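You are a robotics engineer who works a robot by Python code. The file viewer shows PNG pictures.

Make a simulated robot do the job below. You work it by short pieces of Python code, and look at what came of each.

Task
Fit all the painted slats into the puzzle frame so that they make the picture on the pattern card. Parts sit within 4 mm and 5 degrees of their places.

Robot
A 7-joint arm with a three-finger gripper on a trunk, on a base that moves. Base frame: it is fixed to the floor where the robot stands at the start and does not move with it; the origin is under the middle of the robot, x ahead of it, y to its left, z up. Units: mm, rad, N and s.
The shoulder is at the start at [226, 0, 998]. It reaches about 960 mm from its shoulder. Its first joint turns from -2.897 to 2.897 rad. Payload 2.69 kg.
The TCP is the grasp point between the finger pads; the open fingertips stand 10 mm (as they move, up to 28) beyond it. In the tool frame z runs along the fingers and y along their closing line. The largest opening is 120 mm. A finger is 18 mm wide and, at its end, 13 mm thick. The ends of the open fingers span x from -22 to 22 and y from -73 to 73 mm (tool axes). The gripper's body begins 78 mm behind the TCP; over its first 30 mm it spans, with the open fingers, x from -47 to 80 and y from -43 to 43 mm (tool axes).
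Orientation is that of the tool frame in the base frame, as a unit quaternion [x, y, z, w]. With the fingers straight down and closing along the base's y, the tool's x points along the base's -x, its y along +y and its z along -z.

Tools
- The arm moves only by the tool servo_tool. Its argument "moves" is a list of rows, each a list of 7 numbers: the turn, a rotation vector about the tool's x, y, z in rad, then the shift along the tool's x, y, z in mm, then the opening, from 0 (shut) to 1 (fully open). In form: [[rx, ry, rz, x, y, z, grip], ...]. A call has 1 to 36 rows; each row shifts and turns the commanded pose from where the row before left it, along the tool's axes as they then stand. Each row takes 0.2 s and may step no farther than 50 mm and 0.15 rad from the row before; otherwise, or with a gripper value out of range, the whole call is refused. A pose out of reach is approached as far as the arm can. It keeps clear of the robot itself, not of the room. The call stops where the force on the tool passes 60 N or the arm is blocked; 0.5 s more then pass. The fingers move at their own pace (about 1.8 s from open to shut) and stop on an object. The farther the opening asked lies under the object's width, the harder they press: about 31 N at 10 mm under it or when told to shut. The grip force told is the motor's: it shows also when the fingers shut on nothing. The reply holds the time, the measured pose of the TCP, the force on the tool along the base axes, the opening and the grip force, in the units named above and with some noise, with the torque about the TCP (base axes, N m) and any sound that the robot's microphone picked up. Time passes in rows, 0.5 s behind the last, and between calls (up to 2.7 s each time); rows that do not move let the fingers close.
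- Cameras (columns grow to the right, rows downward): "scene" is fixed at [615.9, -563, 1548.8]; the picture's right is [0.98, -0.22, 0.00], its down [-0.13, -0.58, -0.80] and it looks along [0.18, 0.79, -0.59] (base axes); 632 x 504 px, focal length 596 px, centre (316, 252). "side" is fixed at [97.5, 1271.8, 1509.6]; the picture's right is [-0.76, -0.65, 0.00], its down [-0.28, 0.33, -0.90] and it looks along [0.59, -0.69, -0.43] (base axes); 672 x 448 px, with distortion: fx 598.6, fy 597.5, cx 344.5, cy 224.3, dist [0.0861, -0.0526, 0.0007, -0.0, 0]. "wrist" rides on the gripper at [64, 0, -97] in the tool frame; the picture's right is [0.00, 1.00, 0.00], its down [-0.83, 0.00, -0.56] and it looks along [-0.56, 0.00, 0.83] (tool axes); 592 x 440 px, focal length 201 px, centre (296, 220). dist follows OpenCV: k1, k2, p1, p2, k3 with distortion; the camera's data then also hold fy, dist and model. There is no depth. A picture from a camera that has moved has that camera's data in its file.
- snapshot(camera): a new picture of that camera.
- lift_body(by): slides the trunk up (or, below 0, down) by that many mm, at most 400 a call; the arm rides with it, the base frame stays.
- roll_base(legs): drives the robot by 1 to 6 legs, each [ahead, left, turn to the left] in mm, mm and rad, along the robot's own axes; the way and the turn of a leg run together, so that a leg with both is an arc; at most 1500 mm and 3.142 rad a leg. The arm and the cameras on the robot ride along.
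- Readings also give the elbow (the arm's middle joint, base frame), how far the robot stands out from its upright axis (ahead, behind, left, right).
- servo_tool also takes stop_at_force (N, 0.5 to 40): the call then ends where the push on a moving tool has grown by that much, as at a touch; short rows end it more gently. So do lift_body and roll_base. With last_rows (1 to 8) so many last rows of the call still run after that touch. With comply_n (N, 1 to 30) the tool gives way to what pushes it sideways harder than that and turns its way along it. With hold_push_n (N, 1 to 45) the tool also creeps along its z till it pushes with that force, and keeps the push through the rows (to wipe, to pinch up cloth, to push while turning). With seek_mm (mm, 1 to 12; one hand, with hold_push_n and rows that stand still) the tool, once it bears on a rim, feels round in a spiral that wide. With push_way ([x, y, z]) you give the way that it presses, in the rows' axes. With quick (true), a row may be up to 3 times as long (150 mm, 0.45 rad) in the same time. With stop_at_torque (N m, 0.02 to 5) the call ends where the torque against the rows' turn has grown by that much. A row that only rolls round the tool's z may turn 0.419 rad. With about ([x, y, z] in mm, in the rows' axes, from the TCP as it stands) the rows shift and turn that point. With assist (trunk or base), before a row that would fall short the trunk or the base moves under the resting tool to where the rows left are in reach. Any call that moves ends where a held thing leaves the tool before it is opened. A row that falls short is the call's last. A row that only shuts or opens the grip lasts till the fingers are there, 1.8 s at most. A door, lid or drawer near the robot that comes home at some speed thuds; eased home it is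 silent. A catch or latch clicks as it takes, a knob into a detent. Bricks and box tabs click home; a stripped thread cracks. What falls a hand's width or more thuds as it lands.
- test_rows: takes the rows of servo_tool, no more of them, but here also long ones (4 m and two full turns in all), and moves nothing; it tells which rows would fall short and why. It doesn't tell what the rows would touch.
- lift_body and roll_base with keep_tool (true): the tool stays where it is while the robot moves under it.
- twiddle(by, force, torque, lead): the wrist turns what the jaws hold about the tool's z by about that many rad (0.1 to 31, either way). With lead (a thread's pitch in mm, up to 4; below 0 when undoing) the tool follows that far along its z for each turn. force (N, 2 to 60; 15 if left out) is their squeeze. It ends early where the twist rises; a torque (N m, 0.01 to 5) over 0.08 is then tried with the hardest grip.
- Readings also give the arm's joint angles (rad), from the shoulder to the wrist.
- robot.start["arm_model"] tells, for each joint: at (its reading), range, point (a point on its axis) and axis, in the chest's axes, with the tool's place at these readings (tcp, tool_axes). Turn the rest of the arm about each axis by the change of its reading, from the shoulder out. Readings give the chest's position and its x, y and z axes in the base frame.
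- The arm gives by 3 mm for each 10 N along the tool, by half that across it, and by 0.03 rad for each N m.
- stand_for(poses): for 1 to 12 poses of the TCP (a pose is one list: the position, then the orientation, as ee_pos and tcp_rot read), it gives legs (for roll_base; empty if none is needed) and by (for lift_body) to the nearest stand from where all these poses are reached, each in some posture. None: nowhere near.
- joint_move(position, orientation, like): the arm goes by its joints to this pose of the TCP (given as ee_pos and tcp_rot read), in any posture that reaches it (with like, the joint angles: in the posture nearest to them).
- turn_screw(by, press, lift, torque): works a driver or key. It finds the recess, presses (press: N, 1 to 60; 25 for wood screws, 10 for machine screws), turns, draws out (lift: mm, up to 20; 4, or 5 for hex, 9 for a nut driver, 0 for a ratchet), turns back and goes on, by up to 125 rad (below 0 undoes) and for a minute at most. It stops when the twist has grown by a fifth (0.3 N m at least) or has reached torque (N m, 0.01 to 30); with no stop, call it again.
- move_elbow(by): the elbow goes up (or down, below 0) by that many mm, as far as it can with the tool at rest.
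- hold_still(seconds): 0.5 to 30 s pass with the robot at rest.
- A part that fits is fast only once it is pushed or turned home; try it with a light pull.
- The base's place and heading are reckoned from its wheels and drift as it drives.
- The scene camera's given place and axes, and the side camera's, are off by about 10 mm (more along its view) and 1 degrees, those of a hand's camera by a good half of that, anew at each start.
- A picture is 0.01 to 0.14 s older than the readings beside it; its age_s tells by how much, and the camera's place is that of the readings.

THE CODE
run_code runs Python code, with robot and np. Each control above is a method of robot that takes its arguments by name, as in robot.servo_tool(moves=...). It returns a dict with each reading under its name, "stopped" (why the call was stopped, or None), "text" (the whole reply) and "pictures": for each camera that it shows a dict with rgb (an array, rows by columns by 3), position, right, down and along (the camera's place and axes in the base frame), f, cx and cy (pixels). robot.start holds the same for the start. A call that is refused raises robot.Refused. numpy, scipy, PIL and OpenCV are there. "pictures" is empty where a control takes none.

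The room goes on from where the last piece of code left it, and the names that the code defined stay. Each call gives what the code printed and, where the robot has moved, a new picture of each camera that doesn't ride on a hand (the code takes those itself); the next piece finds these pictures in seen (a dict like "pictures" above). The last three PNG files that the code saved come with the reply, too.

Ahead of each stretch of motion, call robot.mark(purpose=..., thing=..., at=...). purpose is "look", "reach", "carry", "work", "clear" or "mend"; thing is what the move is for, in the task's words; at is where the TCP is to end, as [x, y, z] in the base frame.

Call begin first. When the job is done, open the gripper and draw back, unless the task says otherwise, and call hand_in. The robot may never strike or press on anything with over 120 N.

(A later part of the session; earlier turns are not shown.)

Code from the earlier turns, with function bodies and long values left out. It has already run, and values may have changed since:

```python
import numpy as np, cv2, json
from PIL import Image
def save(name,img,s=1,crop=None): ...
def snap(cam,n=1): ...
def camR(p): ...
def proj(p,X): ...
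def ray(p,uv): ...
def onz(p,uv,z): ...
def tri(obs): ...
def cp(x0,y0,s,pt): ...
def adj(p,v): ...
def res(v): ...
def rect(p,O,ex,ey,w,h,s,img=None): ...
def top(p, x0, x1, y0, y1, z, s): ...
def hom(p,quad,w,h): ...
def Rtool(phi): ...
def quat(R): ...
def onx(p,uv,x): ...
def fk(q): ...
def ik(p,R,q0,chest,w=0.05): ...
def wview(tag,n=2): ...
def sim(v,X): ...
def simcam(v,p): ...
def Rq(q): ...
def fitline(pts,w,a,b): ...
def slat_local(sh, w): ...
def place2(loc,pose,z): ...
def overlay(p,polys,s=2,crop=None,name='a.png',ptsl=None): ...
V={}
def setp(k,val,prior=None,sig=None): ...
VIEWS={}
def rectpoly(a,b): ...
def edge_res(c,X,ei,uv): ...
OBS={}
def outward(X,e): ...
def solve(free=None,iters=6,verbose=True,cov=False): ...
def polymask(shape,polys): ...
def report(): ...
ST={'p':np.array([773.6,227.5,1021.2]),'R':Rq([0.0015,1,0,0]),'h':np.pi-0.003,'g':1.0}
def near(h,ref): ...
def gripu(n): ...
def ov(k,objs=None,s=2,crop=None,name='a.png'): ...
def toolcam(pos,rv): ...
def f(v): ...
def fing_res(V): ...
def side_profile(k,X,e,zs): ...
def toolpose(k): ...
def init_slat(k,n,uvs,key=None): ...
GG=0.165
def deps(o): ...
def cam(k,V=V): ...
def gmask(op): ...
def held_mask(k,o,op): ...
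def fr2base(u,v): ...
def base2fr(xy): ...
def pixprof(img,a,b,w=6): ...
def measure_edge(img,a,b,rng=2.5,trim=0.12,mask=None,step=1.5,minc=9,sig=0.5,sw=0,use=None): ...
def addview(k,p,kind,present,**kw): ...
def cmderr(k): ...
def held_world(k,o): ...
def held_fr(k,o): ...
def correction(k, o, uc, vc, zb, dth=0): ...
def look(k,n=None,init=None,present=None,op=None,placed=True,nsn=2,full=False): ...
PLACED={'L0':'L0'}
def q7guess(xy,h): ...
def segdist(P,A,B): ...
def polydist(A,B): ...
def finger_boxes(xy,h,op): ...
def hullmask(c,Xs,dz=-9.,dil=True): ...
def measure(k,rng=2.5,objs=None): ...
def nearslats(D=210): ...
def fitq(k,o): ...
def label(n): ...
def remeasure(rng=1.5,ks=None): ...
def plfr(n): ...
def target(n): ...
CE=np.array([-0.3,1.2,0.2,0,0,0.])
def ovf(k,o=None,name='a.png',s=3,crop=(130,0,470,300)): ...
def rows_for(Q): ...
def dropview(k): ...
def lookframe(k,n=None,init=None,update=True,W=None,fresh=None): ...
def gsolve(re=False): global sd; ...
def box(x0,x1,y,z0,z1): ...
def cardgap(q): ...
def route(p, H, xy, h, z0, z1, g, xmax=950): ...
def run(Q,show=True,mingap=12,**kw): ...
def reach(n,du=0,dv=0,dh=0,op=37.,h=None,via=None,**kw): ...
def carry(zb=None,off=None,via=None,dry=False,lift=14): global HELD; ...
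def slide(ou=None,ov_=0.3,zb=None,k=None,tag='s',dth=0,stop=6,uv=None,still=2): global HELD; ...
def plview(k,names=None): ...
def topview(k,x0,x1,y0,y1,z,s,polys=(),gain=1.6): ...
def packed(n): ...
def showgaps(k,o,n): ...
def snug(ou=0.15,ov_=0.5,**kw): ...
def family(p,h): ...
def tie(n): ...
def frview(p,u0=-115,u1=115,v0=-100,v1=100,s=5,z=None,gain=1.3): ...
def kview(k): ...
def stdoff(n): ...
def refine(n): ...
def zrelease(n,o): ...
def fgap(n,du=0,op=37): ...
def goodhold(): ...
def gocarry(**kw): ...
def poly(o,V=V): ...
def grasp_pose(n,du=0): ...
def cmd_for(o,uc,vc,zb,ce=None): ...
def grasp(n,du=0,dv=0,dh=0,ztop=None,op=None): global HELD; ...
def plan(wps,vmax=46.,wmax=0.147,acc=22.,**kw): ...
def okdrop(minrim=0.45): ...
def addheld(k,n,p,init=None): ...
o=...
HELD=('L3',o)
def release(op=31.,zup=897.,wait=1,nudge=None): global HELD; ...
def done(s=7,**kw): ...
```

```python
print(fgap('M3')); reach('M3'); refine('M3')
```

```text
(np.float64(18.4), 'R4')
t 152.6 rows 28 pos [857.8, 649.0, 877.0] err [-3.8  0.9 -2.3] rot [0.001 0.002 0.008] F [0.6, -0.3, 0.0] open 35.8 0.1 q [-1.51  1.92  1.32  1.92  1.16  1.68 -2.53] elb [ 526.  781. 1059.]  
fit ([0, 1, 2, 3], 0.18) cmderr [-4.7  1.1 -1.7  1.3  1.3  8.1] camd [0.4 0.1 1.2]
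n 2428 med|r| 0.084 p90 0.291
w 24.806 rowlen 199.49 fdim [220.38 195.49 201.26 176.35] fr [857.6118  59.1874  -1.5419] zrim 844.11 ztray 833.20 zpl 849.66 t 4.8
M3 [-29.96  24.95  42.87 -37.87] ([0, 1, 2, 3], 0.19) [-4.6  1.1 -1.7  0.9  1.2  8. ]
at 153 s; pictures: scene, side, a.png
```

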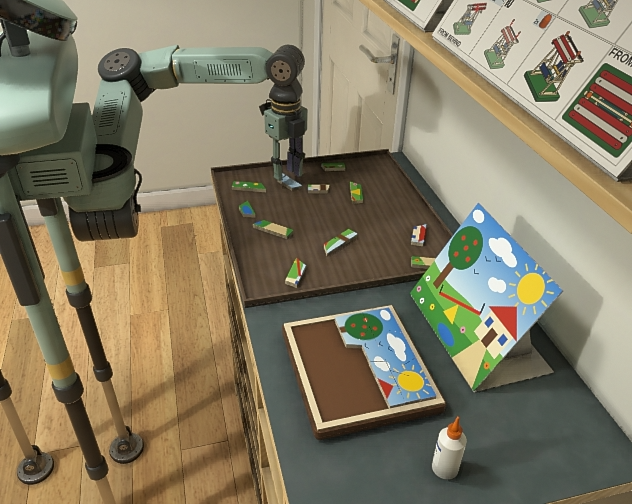

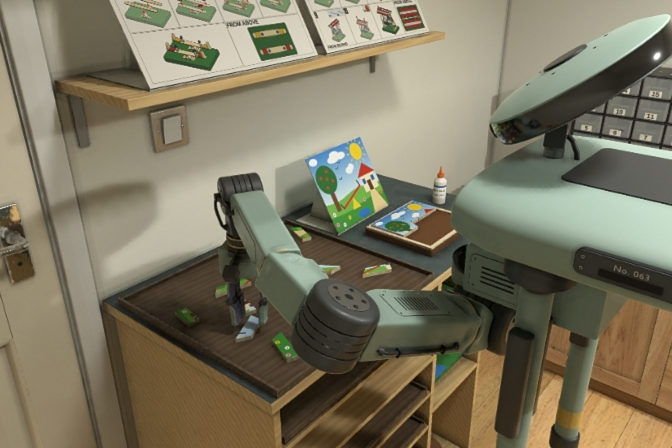

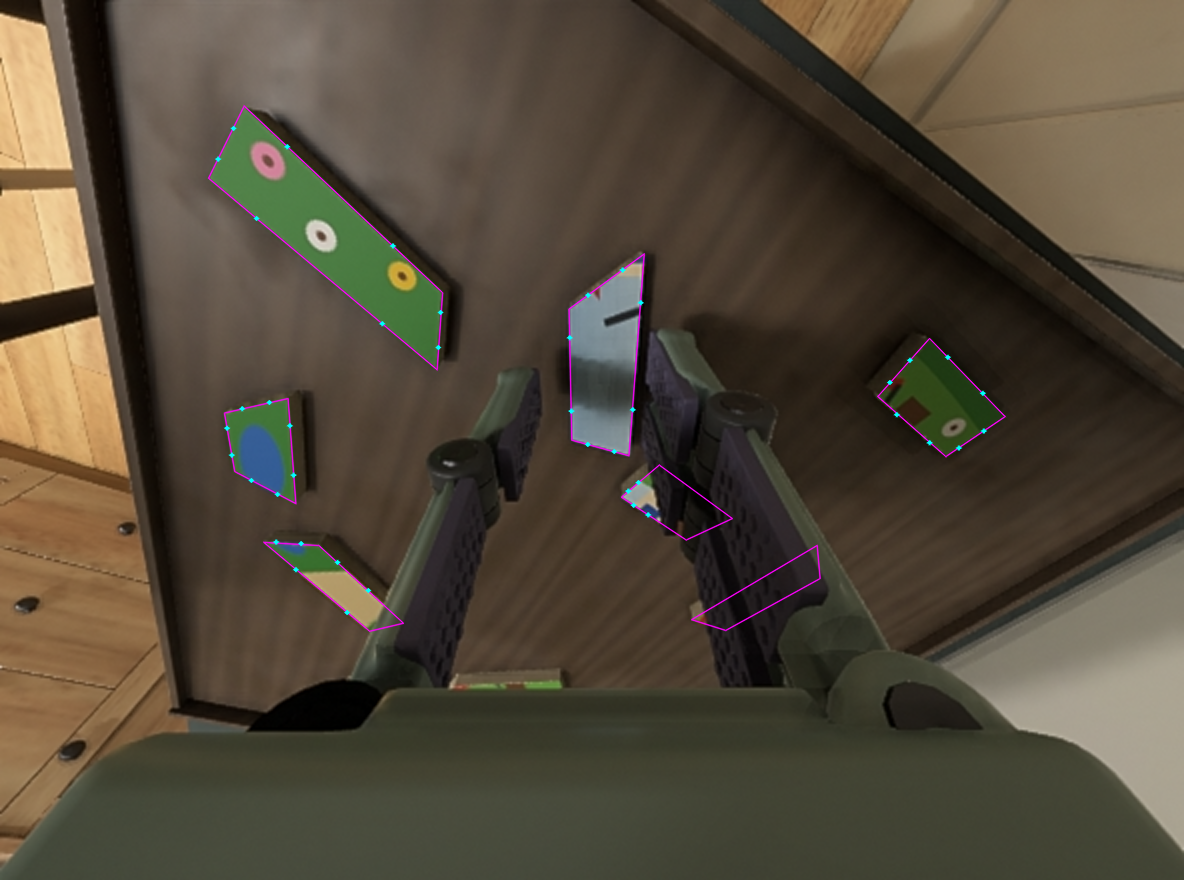

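```python
def resync(dp,dh,k):
    ST['p']=ST['p']+dp; ST['h']+=dh; ST['R']=Rtool(ST['h']); VIEWS[k]['cmd']=np.r_[ST['p'],ST['h']]
resync(np.array([-3.2,0.5,-0.7]),0.006,'rM3'); print(cmderr('rM3').round(1))
CE[:3]=[0.6,0,0.1]
grasp('M3',du=2); gocarry()
```

```text
[-1.4  0.6 -1.   0.9  1.2  2. ]
t 154.6 rows 6 pos [862.1, 648.2, 860.4] err [-0.1 -1.   0.2] rot [ 0.002 -0.001  0.001] F [0.0, 0.0, 0.0] open 24.7 12.4 q [-1.5   1.9   1.35  1.92  1.19  1.66 -2.52] elb [ 527.  785. 1055.]  
held [ 6.0500e-01 -1.4200e-01  2.5879e+01 -0.0000e+00 -1.0000e-03  0.0000e+00] ([0, 1, 2, 3], 0.09) cmderr [-0.5  0.8 -1.1  2.1  2.6 -0.6] ztop by tray 25.9
n 2470 med|r| 0.084 p90 0.289
w 24.805 rowlen 199.50 fdim [220.38 195.49 201.26 176.35] fr [857.6113  59.1869  -1.5419] zrim 844.11 ztray 833.20 zpl 849.65 t 6.8
fused [ 6.0400e-01 -1.4200e-01  2.5882e+01 -0.0000e+00 -1.0000e-03  0.0000e+00]
t 161.1 rows 31 pos [854.7, 53.5, 880.3] err [ 0.  -0.5 -0.7] rot [-0.003 -0.003  0.002] F [-0.1, 0.0, -0.4] open 24.7 13.0 q [ 0.04  1.83  1.37  1.46  1.33  1.79 -0.02] elb [ 816.  402. 1028.]  
held corners [[-23.84, 9.21, 5.13], [31.07, 9.21, 5.02], [48.99, -15.59, 4.96], [-31.75, -15.6, 5.13]]
off target du 2.33 dv -4.55 zb 5.06 yaw 0.0001 tips over floor 9.64 right rim gap 51.64 bottom gap 72.57 cmderr [-0.3 -0.5 -0.4  1.2 -0.8 -0.2] hd [ 6.0400e-01 -1.4800e-01  2.5881e+01 -0.0000e+00 -1.0000e-03 -0.0000e+00] ([0, 1, 2, 3], 0.56)
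packed du 3.00
at 161 s; pictures: scene, side, c.png, a.png
```

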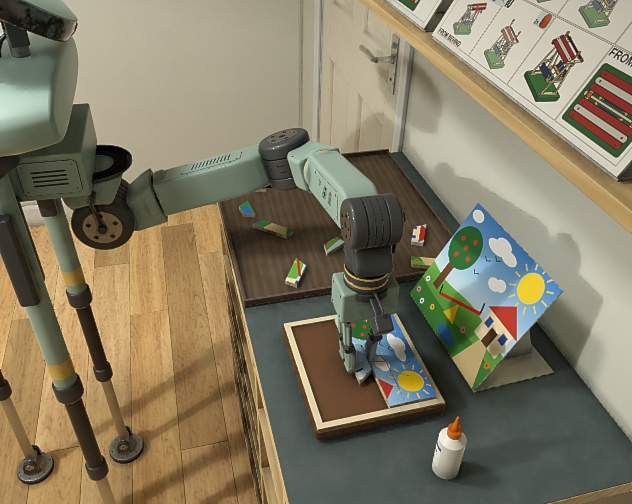

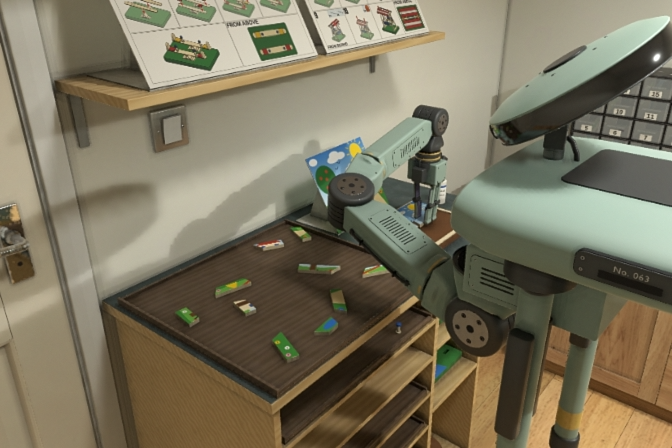

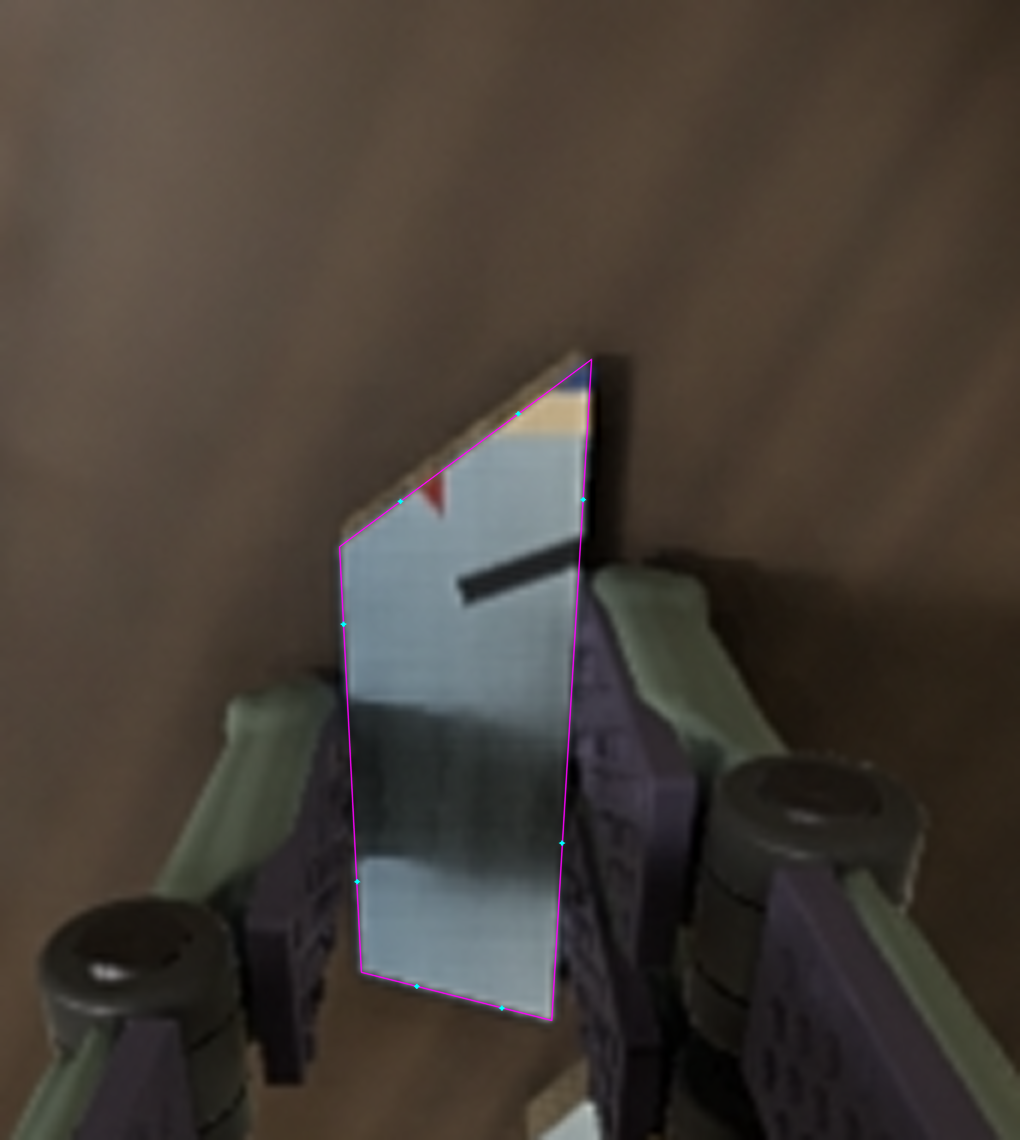

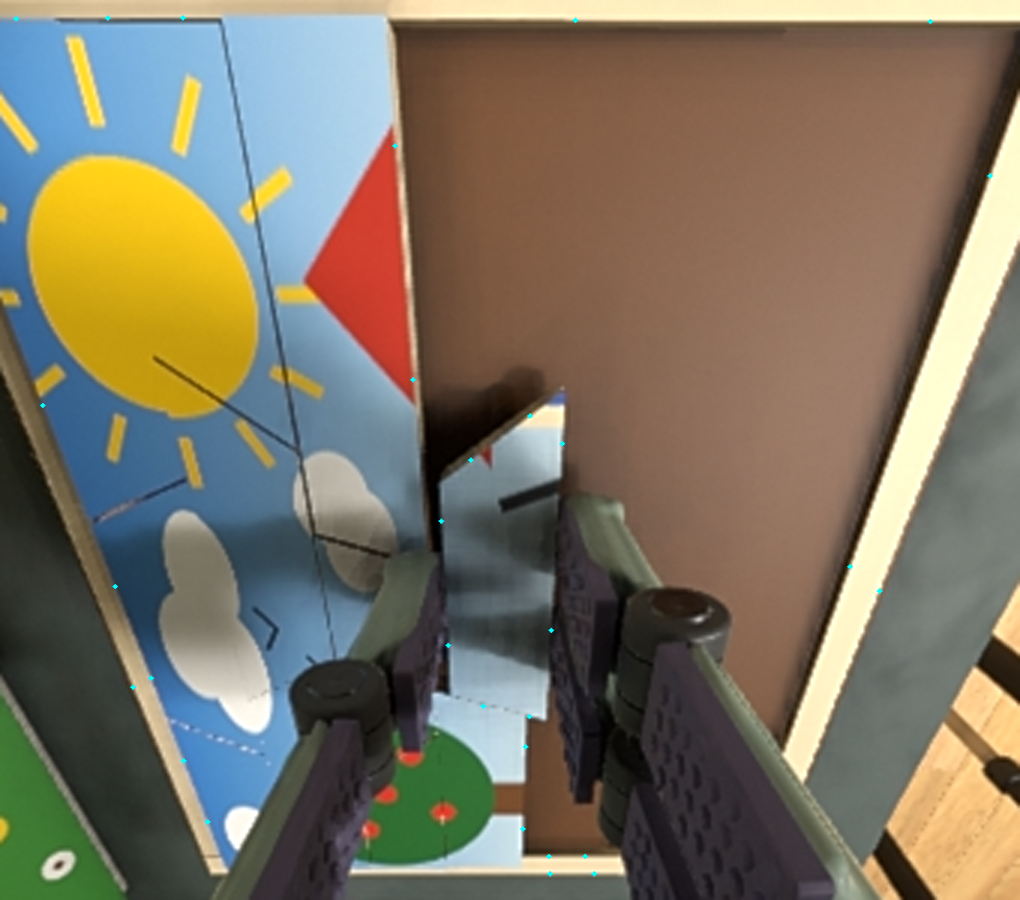

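```python
snug(ou=-0.2,ov_=0.8)
if okdrop():
    Image.open('a.png').save('c.png'); done(); reach('R3'); refine('R3')
```

```text
move [ 5.263  2.952  0.007 -0.   ]
t 162.1 rows 4 pos [860.6, 56.4, 881.8] err [ 0.7 -0.6  0.8] rot [-0.001 -0.001  0.002] F [-1.1, 0.4, 0.0] open 24.7 12.4 q [0.03 1.83 1.37 1.45 1.33 1.8  0.  ] elb [ 814.  403. 1025.]  
meanF [-1.07, 0.18, -0.63] torque [0.0, 0.01, -0.01]
held corners [[-26.76, 14.86, 5.96], [28.16, 14.86, 5.86], [46.08, -9.95, 5.84], [-34.67, -9.95, 5.98]]
off target du -0.50 dv 1.10 zb 5.91 yaw 0.0000 tips over floor 10.49 right rim gap 54.55 bottom gap 78.22 cmderr [ 0.1 -0.3  0.4  0.8 -0.  -0.1] hd [ 6.0500e-01 -1.3900e-01  2.5882e+01 -0.0000e+00 -1.0000e-03 -0.0000e+00] ([0, 1, 2], 0.12)
packed du 0.08
t 163.8 rows 5 pos [863.5, 55.7, 896.9] err [ 3.6 -1.3 -0.1] rot [-0.001 -0.001  0.002] F [-0.6, -0.1, -0.3] open 31.2 0.0 q [0.04 1.85 1.35 1.43 1.31 1.82 0.01] elb [ 815.  403. 1036.]  
placed [[-26.79, 12.77], [28.11, 13.94], [46.56, -10.48], [-34.17, -12.2]] ([1, 2], 0.04) half [100.63  88.17]
n 2572 med|r| 0.081 p90 0.286
w 24.806 rowlen 199.50 fdim [220.38 195.48 201.26 176.35] fr [857.612   59.1693  -1.5419] zrim 844.12 ztray 833.21 zpl 849.65 t 8.9
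t 166.6 rows 12 pos [1084.0, 378.2, 878.2] err [-0.5 -0.5 -1.1] rot [-0.001  0.006  0.003] F [-0.9, 1.1, 0.4] open 37.5 0.0 q [-0.47  1.82  1.41  1.13  1.41  1.82  1.33] elb [ 799.  576. 1020.]  
fit ([0, 1, 2, 3], 0.13) cmderr [-1.1 -0.  -0.9 -2.8  6.3  0.4] camd [ 0.9 -0.2  0.1]
n 2568 med|r| 0.08 p90 0.283
w 24.806 rowlen 199.52 fdim [220.38 195.48 201.26 176.35] fr [857.6115  59.1652  -1.5419] zrim 844.12 ztray 833.21 zpl 849.64 t 8.3
R3 [-39.9   30.95  30.95 -22.  ] ([0, 1, 2, 3], 0.13) [-1.1 -0.  -0.9 -3.   6.3  0.5]
at 167 s; pictures: scene, side, c.png, b.png, a.png
```

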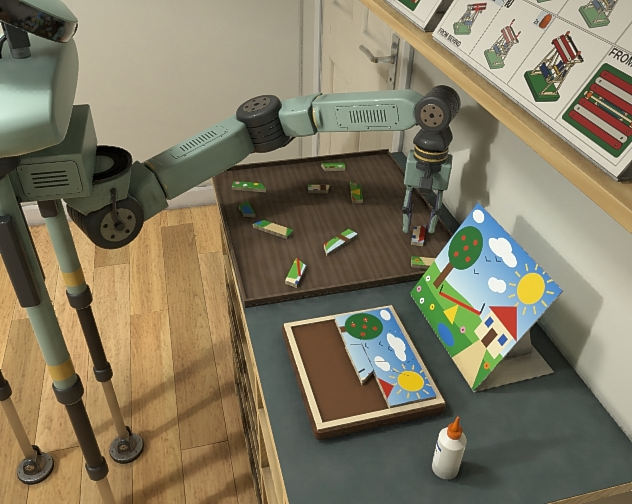

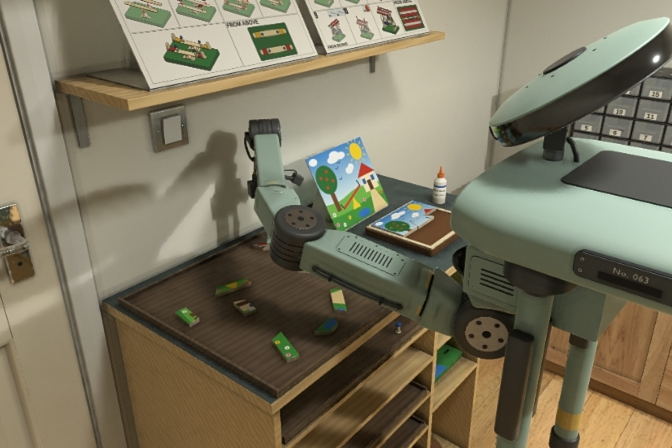

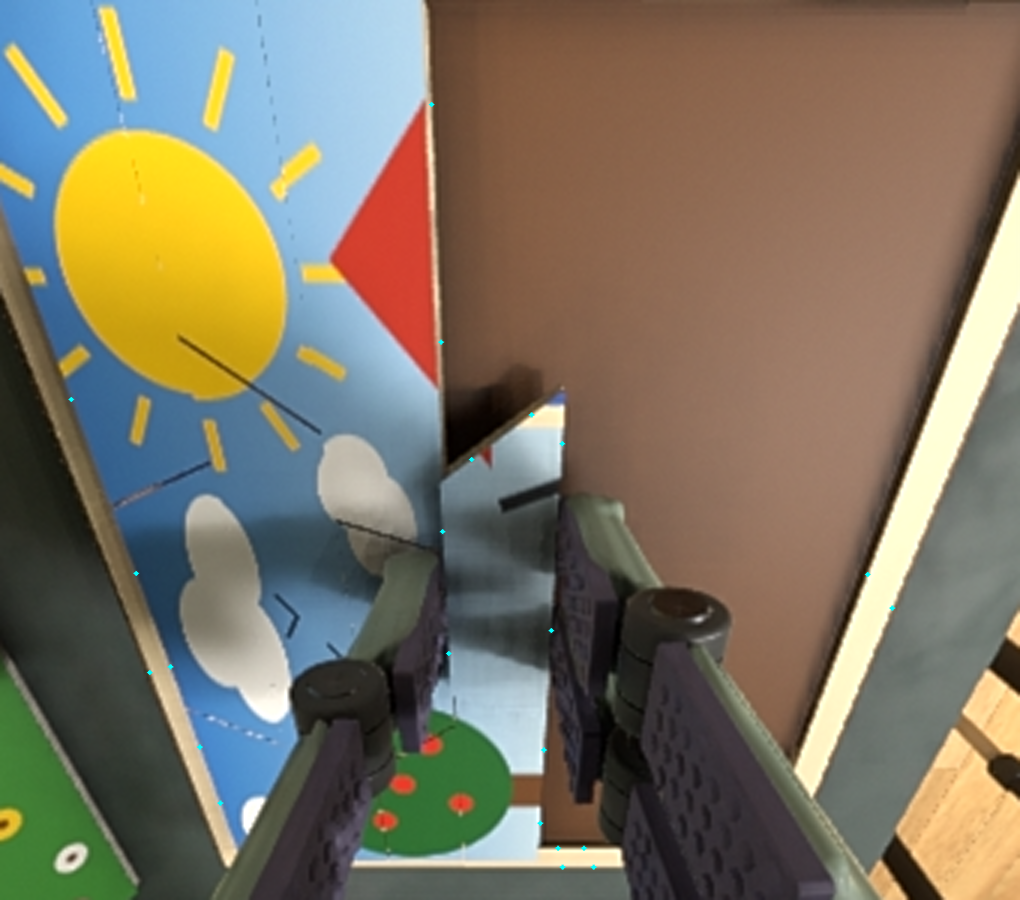

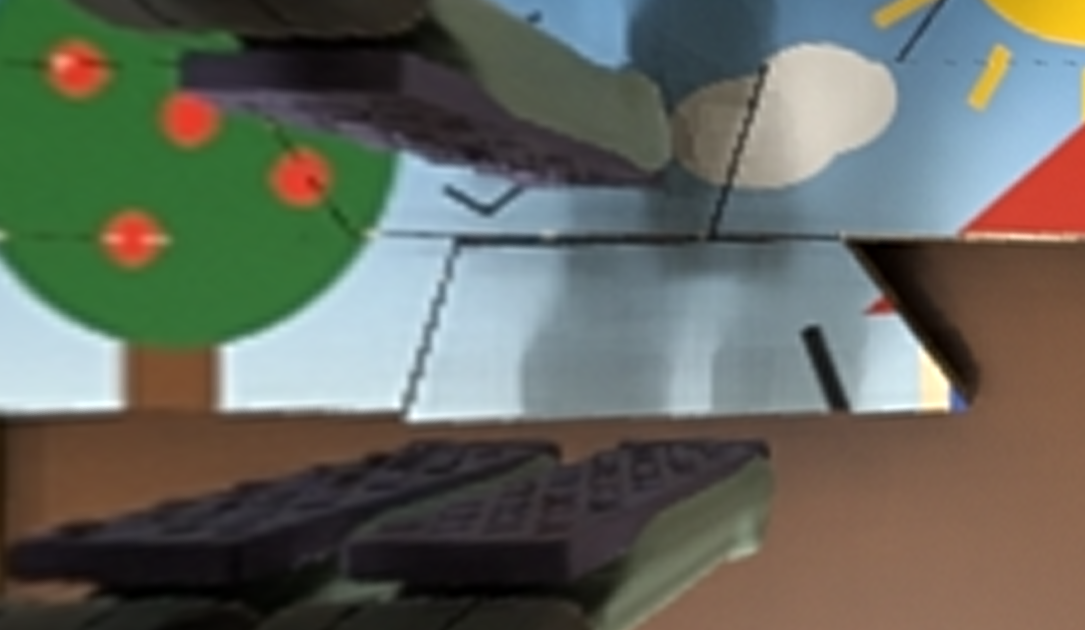

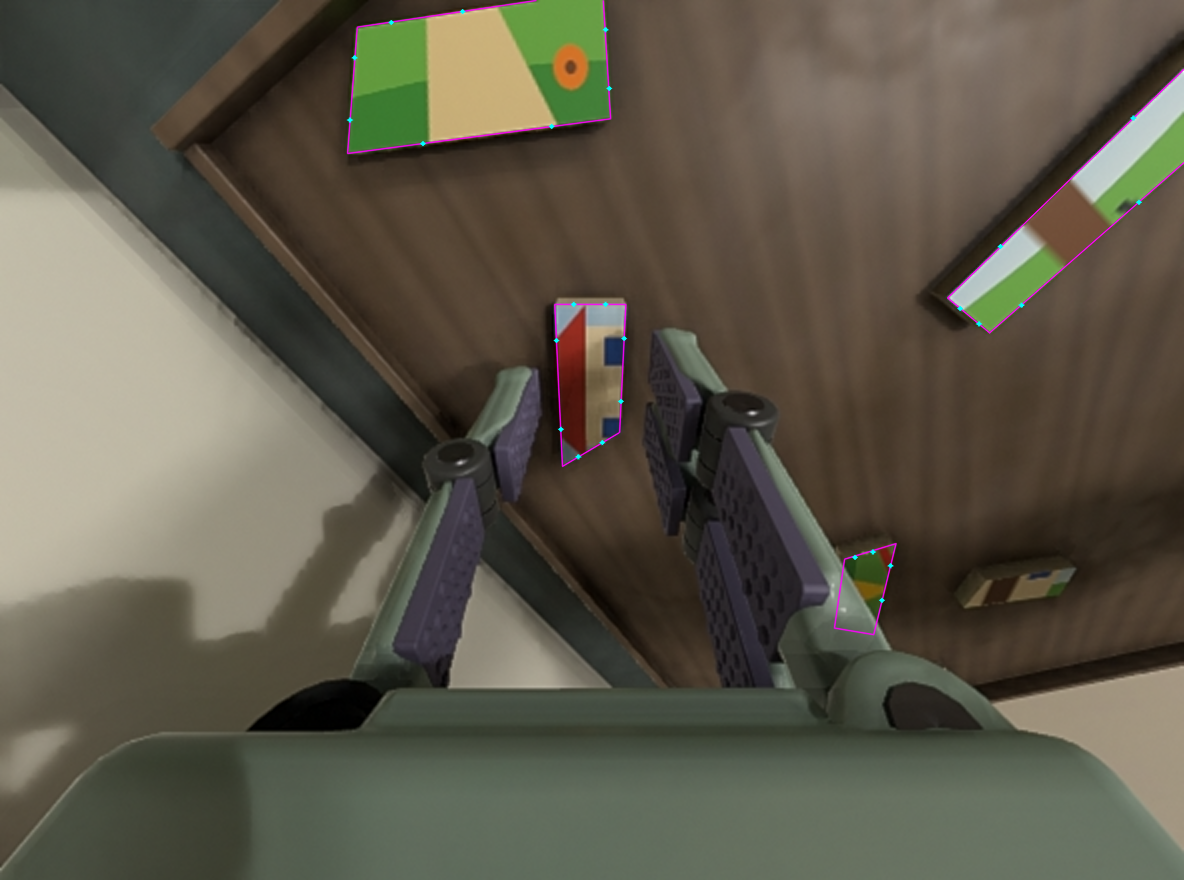

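```python
CE[:3]=[0.3,-0.3,-0.1]
grasp('R3',du=-2); gocarry()
```

```text
t 168.6 rows 6 pos [1087.2, 380.3, 859.8] err [ 0.8 -0.2 -0.3] rot [-0.002  0.003  0.002] F [-0.1, 0.3, 0.6] open 24.4 12.5 q [-0.48  1.79  1.42  1.15  1.42  1.8   1.33] elb [ 798.  581. 1012.]  
held [-1.8640e+00 -1.5900e-01  2.6105e+01  0.0000e+00 -1.0000e-03 -3.0000e-03] ([0, 1, 2, 3], 0.23) cmderr [-0.1  0.5 -1.1  0.4  2.9  2.7] ztop by tray 25.74
n 2592 med|r| 0.081 p90 0.282
w 24.808 rowlen 199.55 fdim [220.38 195.48 201.26 176.35] fr [857.6126  59.1635  -1.5419] zrim 844.12 ztray 833.21 zpl 849.64 t 7.5
fused [-1.7900e+00 -1.6700e-01  2.5906e+01  0.0000e+00  0.0000e+00 -3.0000e-03]
t 172.3 rows 17 pos [857.6, -17.5, 879.4] err [ 0.2 -0.5 -1.8] rot [-0.003  0.003  0.005] F [1.2, -1.2, 0.1] open 24.4 12.7 q [0.25 1.92 1.53 1.19 1.26 1.72 0.07] elb [ 790.  335. 1051.]  
held corners [[34.01, 9.8, 4.59], [104.88, 10.04, 4.92], [104.96, -14.77, 5.05], [52.0, -14.95, 4.8]]
off target du 5.48 dv -3.82 zb 4.84 yaw 0.0033 tips over floor 9.46 right rim gap -4.33 bottom gap 73.23 cmderr [-0.1  0.5 -0.8 -4.6  5.   3.5] hd [-1.7850e+00 -1.7000e-01  2.5908e+01  0.0000e+00  0.0000e+00 -3.0000e-03] ([0, 1, 2, 3], 0.53)
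packed du 5.95
at 172 s; pictures: scene, side, c.png, a.png
```

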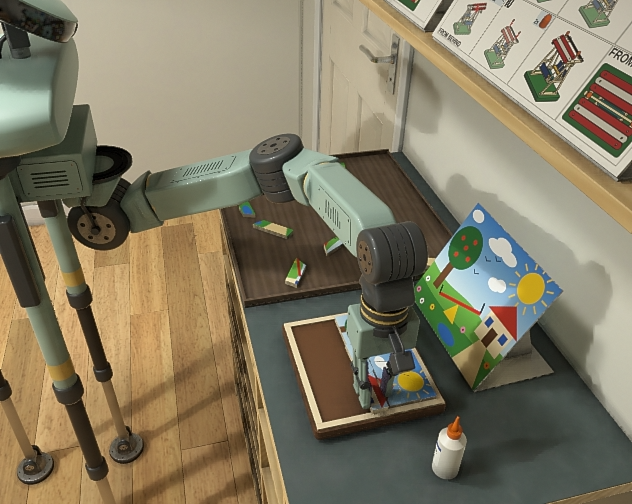

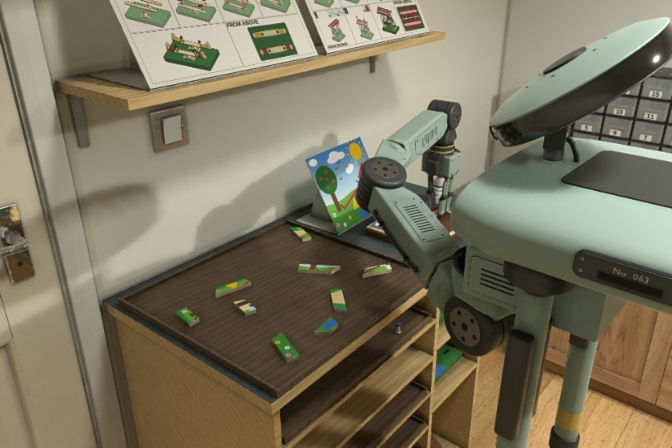

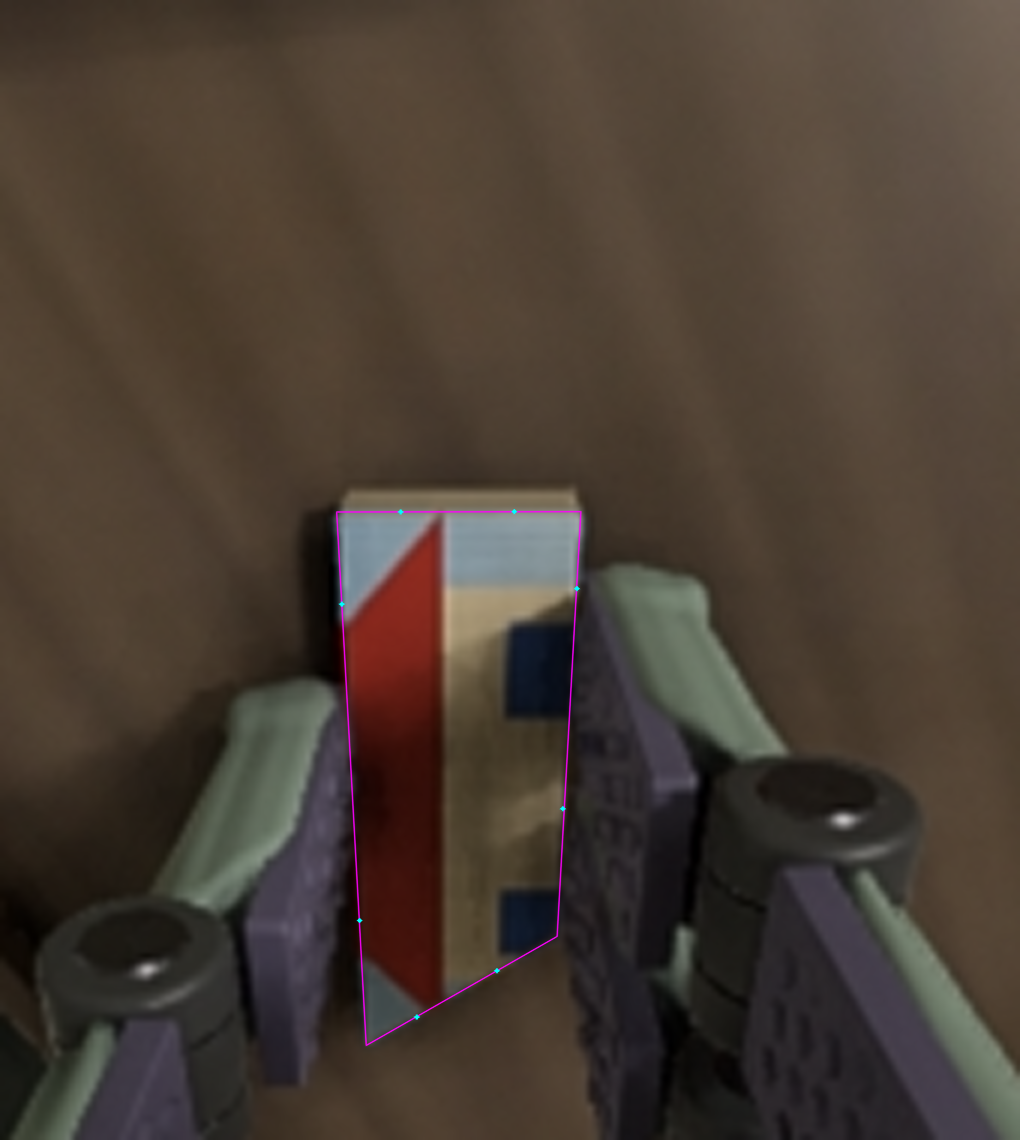

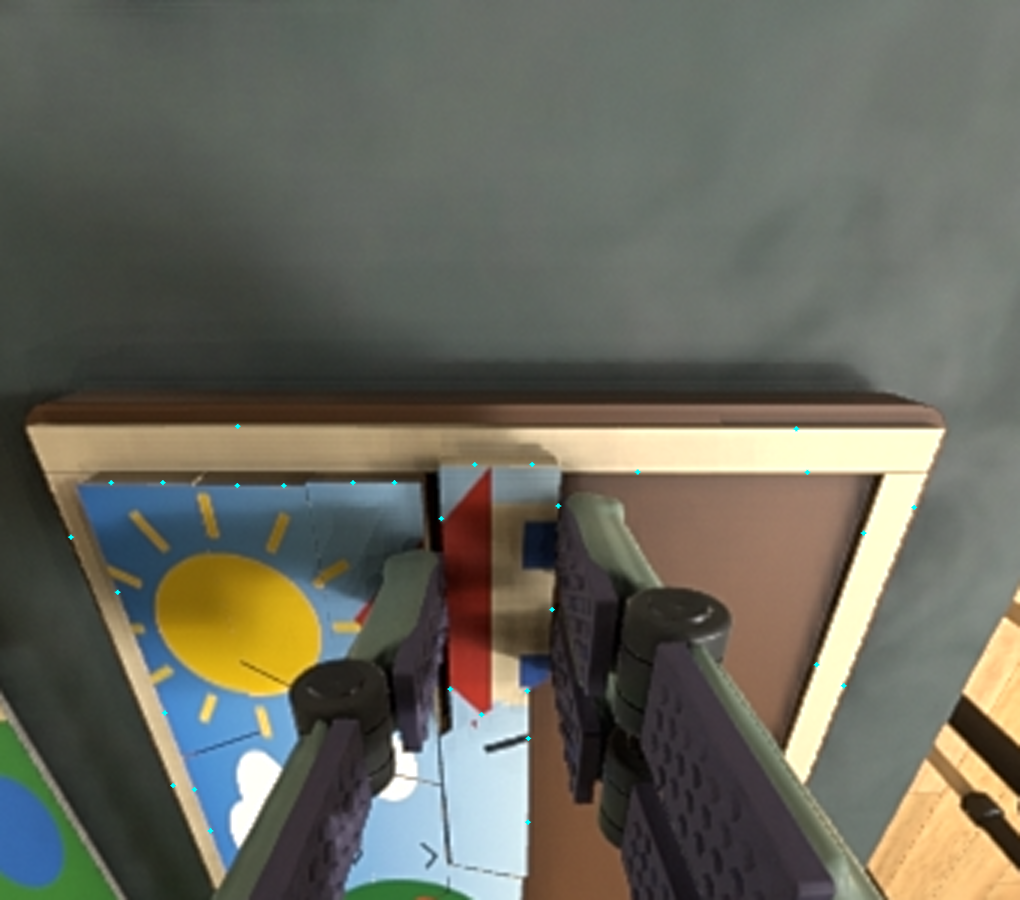

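```python
snug(ou=-0.55,ov_=0.55)
if okdrop():
    Image.open('a.png').save('c.png'); done(); reach('L4'); refine('L4')
```

```text
move [ 4.205e+00  5.523e+00  2.040e-01 -3.000e-03]
t 173.3 rows 4 pos [863.5, -12.6, 881.0] err [ 1.9 -1.1 -0.4] rot [-0.003  0.003  0.009] F [0.1, 0.0, 0.1] open 24.4 11.6 q [0.24 1.92 1.53 1.2  1.26 1.72 0.08] elb [ 792.  334. 1047.]  
meanF [0.12, -0.46, -0.05] torque [0.0, 0.0, -0.01]
held corners [[29.91, 14.38, 4.57], [100.77, 14.65, 4.87], [100.86, -10.16, 4.98], [47.91, -10.36, 4.76]]
off target du 1.47 dv 0.78 zb 4.79 yaw 0.0037 tips over floor 9.41 right rim gap -0.23 bottom gap 77.82 cmderr [ 0.2 -0.8 -1.  -4.1  4.7  7.1] hd [-1.7850e+00 -1.6200e-01  2.5908e+01  0.0000e+00  0.0000e+00 -3.0000e-03] ([0, 1, 2, 3], 0.43)
packed du 1.85
NOT RELEASED
at 173 s; pictures: scene, side, a.png
```

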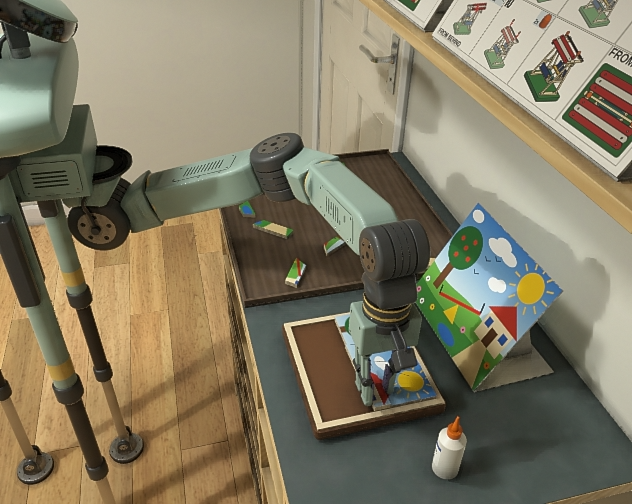

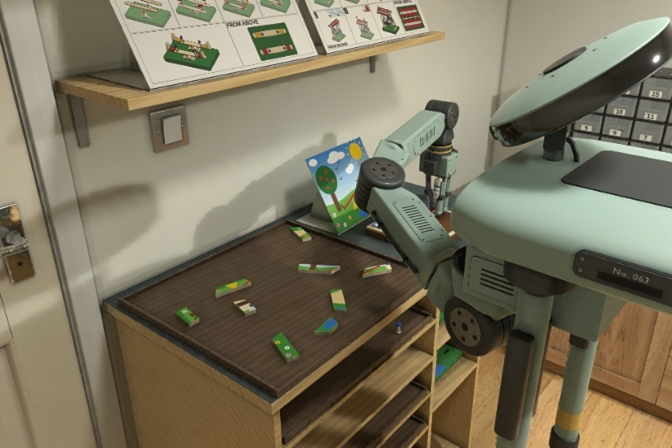

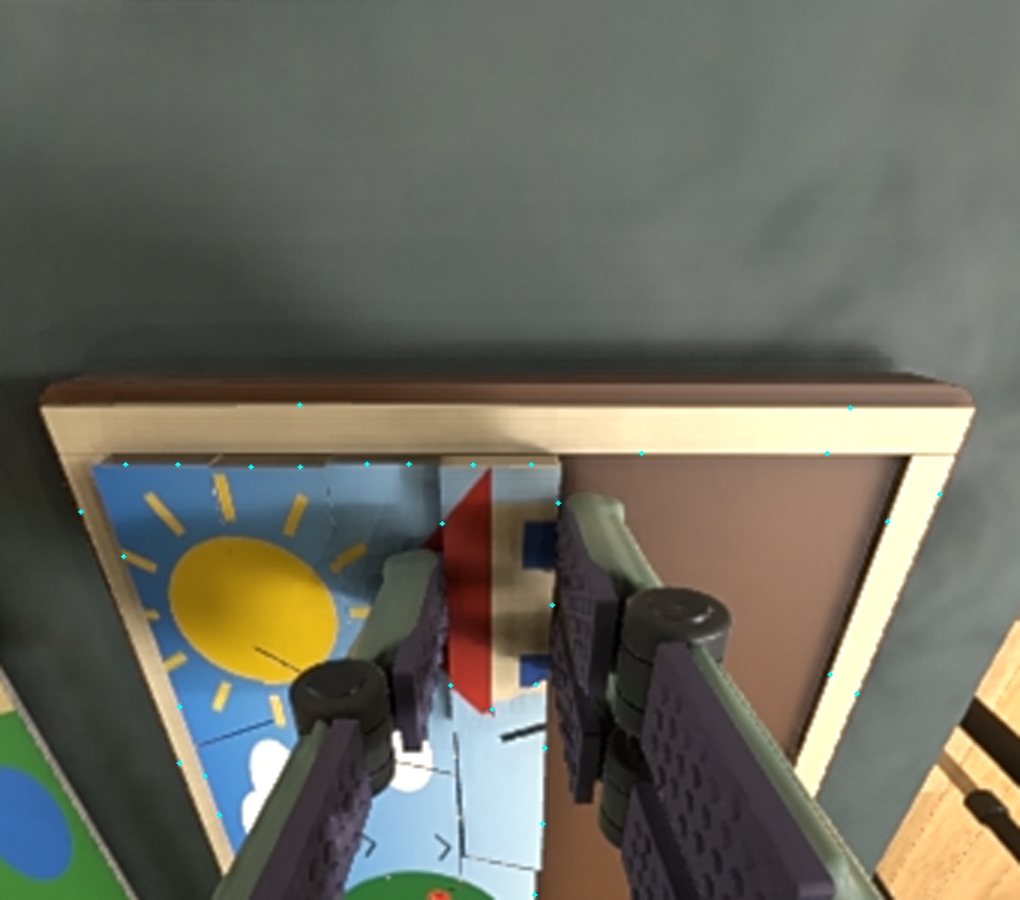

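```python
snug(ou=-0.5,ov_=0.6,tag='t',still=1)
if okdrop():
    Image.open('a.png').save('c.png'); done(); reach('L4'); refine('L4')
```

```text
move [-0.222  1.345  0.249 -0.004]
t 173.9 rows 2 pos [862.1, -12.5, 880.7] err [ 0.7 -2.4 -0.9] rot [-0.003  0.003  0.004] F [0.5, -0.8, 1.4] open 24.4 12.3 q [0.23 1.92 1.53 1.21 1.26 1.72 0.08] elb [ 794.  340. 1049.]  
meanF None torque [0.01, 0.02, 0.01]
held corners [[28.56, 13.94, 4.51], [99.41, 13.51, 4.82], [99.27, -11.3, 4.91], [46.31, -10.98, 4.69]]
off target du -0.01 dv -0.06 zb 4.73 yaw -0.0060 tips over floor 9.35 right rim gap 1.22 bottom gap 76.88 cmderr [-0.5 -0.7 -1.4 -4.1  4.1  1.3] hd [-1.7850e+00 -1.6300e-01  2.5908e+01  0.0000e+00  0.0000e+00 -3.0000e-03] ([0, 1, 2, 3], 0.48)
packed du 0.38
t 175.4 rows 4 pos [863.4, -11.2, 896.1] err [ 2.  -1.1 -0.9] rot [-0.003  0.003  0.004] F [0.1, 0.3, 0.7] open 31.5 0.1 q [0.24 1.94 1.52 1.17 1.24 1.75 0.09] elb [ 791.  333. 1056.]  
placed [[29.0, 14.3], [99.86, 13.56], [99.61, -11.24], [46.65, -10.69]] ([1, 2], 0.03) half [100.63  88.18]
n 2732 med|r| 0.08 p90 0.28
w 24.808 rowlen 199.55 fdim [220.38 195.48 201.27 176.35] fr [857.6242  59.1858  -1.5421] zrim 844.10 ztray 833.20 zpl 849.63 t 7.5
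t 178.2 rows 12 pos [922.5, 397.4, 878.0] err [ 0.8 -0.5 -1.3] rot [-0.001  0.004  0.002] F [-0.1, 0.0, -0.2] open 36.1 0.2 q [-0.86  1.84  1.28  1.85  1.23  1.77  1.49] elb [ 720.  688. 1034.]  
fit ([0, 1, 2, 3], 0.22) cmderr [-1.1  0.2 -1.1 -1.   5.1  2.7] camd [0.3 1.1 0.3]
n 2732 med|r| 0.079 p90 0.28
w 24.810 rowlen 199.55 fdim [220.38 195.48 201.27 176.35] fr [857.6199  59.1775  -1.5421] zrim 844.11 ztray 833.20 zpl 849.63 t 7.8
L4 [-42.81  51.76  33.84 -42.79] ([0, 1, 2, 3], 0.21) [-1.1  0.2 -1.2 -0.9  4.7  2.7]
at 178 s; pictures: scene, side, c.png, b.png, a.png
```

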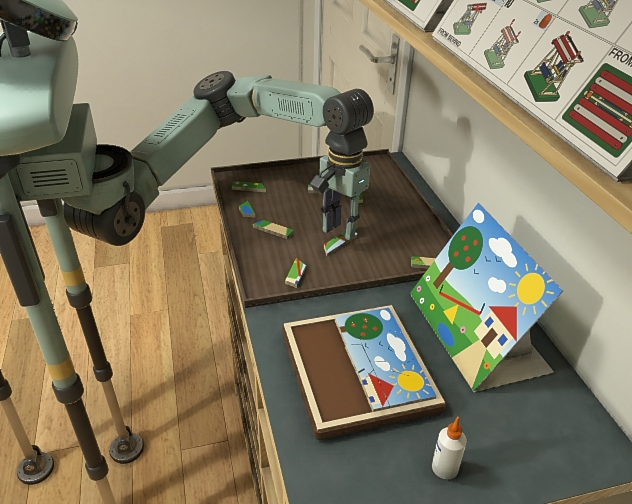

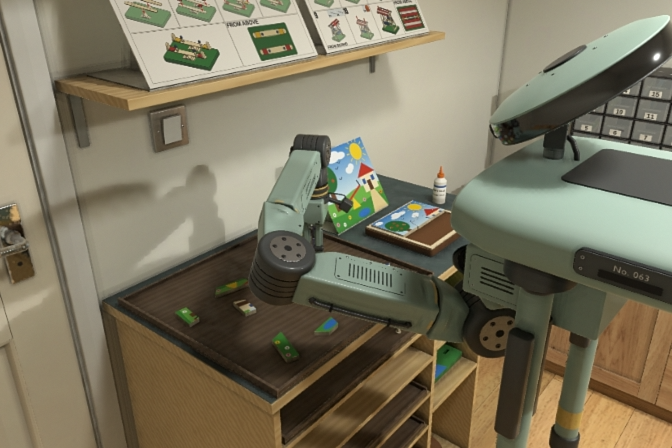

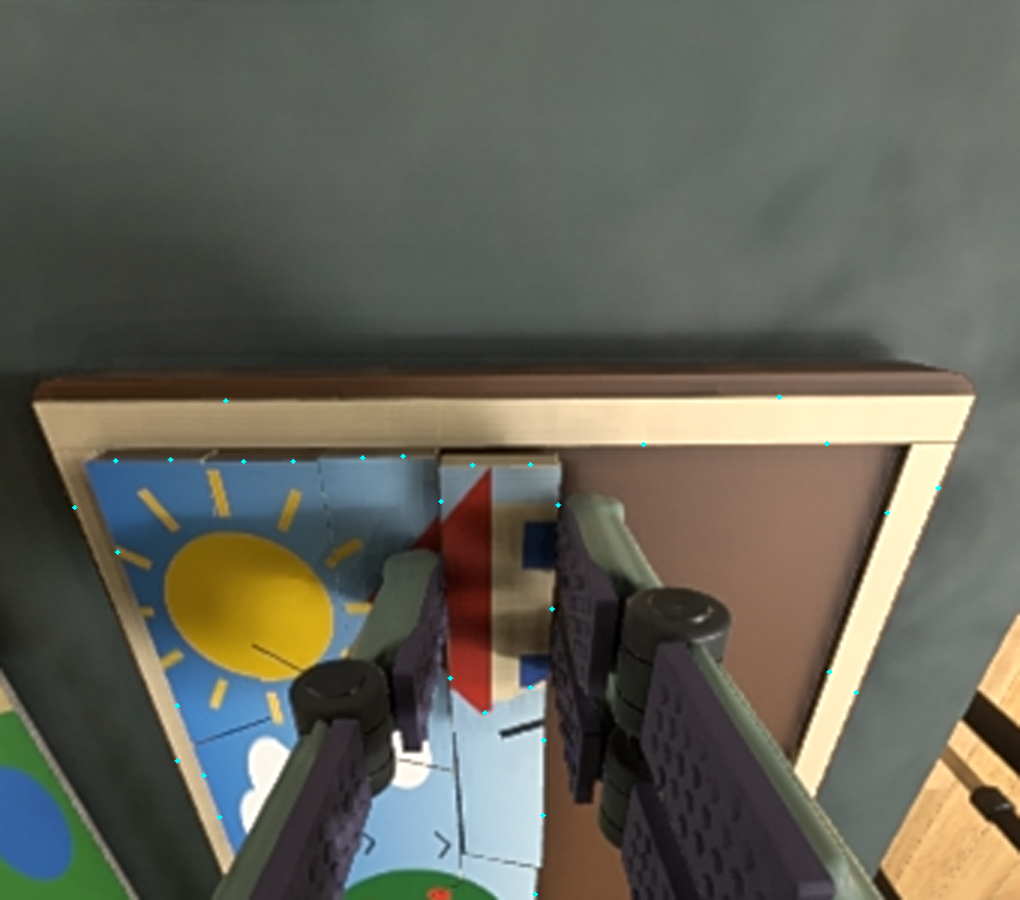

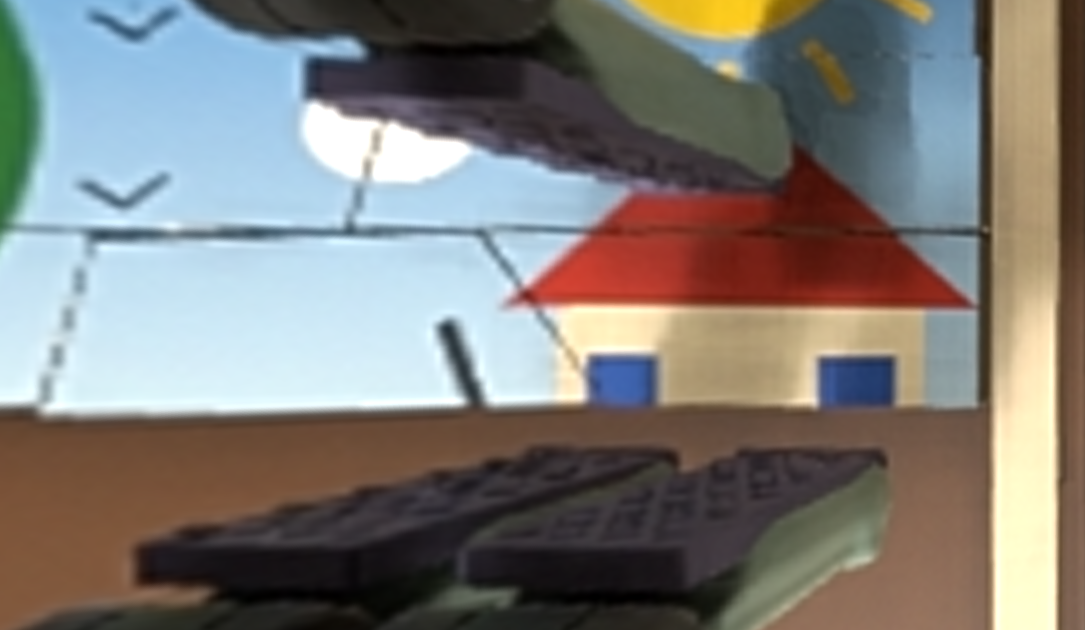

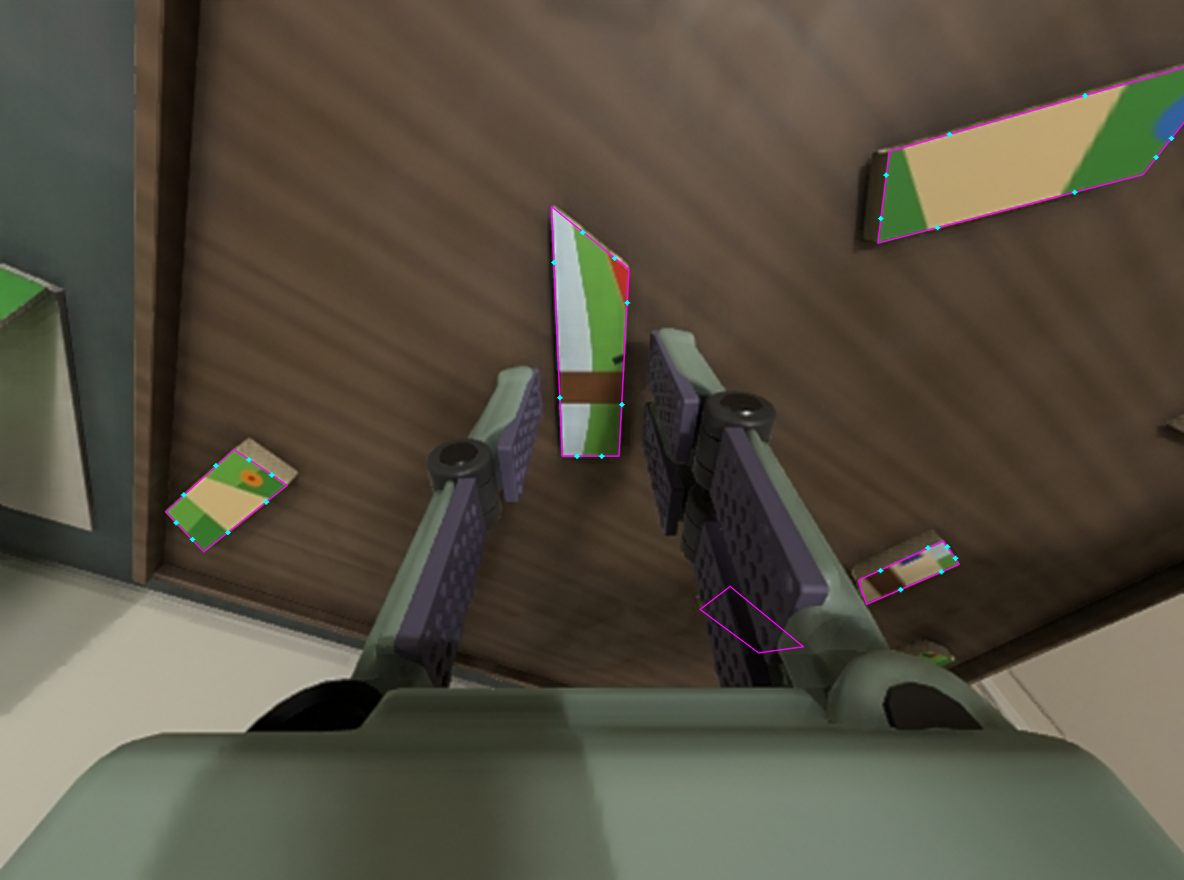

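```python
CE[:3]=[0.1,-0.1,-0.5]
grasp('L4',du=4); gocarry()
```

```text
t 180.2 rows 6 pos [917.2, 396.0, 859.6] err [-2.2  0.4 -0.6] rot [-0.001  0.004 -0.001] F [-0.4, 0.3, -0.9] open 24.3 12.6 q [-0.86  1.81  1.3   1.88  1.25  1.74  1.48] elb [ 721.  694. 1022.]  
held [-7.7000e-02 -1.5500e-01  2.6262e+01  0.0000e+00 -1.0000e-03 -2.0000e-03] ([0, 1, 2, 3], 0.14) cmderr [-1.8  0.3 -0.6 -2.   1.4 -2.5] ztop by tray 26.45
n 2754 med|r| 0.08 p90 0.278
w 24.808 rowlen 199.54 fdim [220.38 195.48 201.27 176.35] fr [857.6203  59.1789  -1.5421] zrim 844.11 ztray 833.21 zpl 849.63 t 7.2
fused [-1.4300e-01 -1.5400e-01  2.6382e+01  0.0000e+00 -1.0000e-03 -2.0000e-03]
t 183.3 rows 14 pos [829.1, 112.8, 880.5] err [ 0.8 -0.8 -1.1] rot [-0.001 -0.001  0.001] F [0.6, 0.1, -0.4] open 24.3 12.2 q [-0.17  1.95  1.4   1.71  1.17  1.67 -0.05] elb [ 805.  470. 1065.]  
held corners [[-98.67, -15.33, 4.51], [-4.08, -15.28, 4.52], [-21.99, -40.09, 4.52], [-98.63, -40.14, 4.52]]
off target du 1.97 dv -4.25 zb 4.52 yaw 0.0006 tips over floor 9.60 right rim gap 104.71 bottom gap 48.04 cmderr [-0.1  0.5 -1.  -1.2  0.7  0.5] hd [-1.4200e-01 -1.6000e-01  2.6382e+01  0.0000e+00 -1.0000e-03 -2.0000e-03] ([0, 1, 2, 3], 0.28)
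packed du 1.99
at 183 s; pictures: scene, side, c.png, a.png
```

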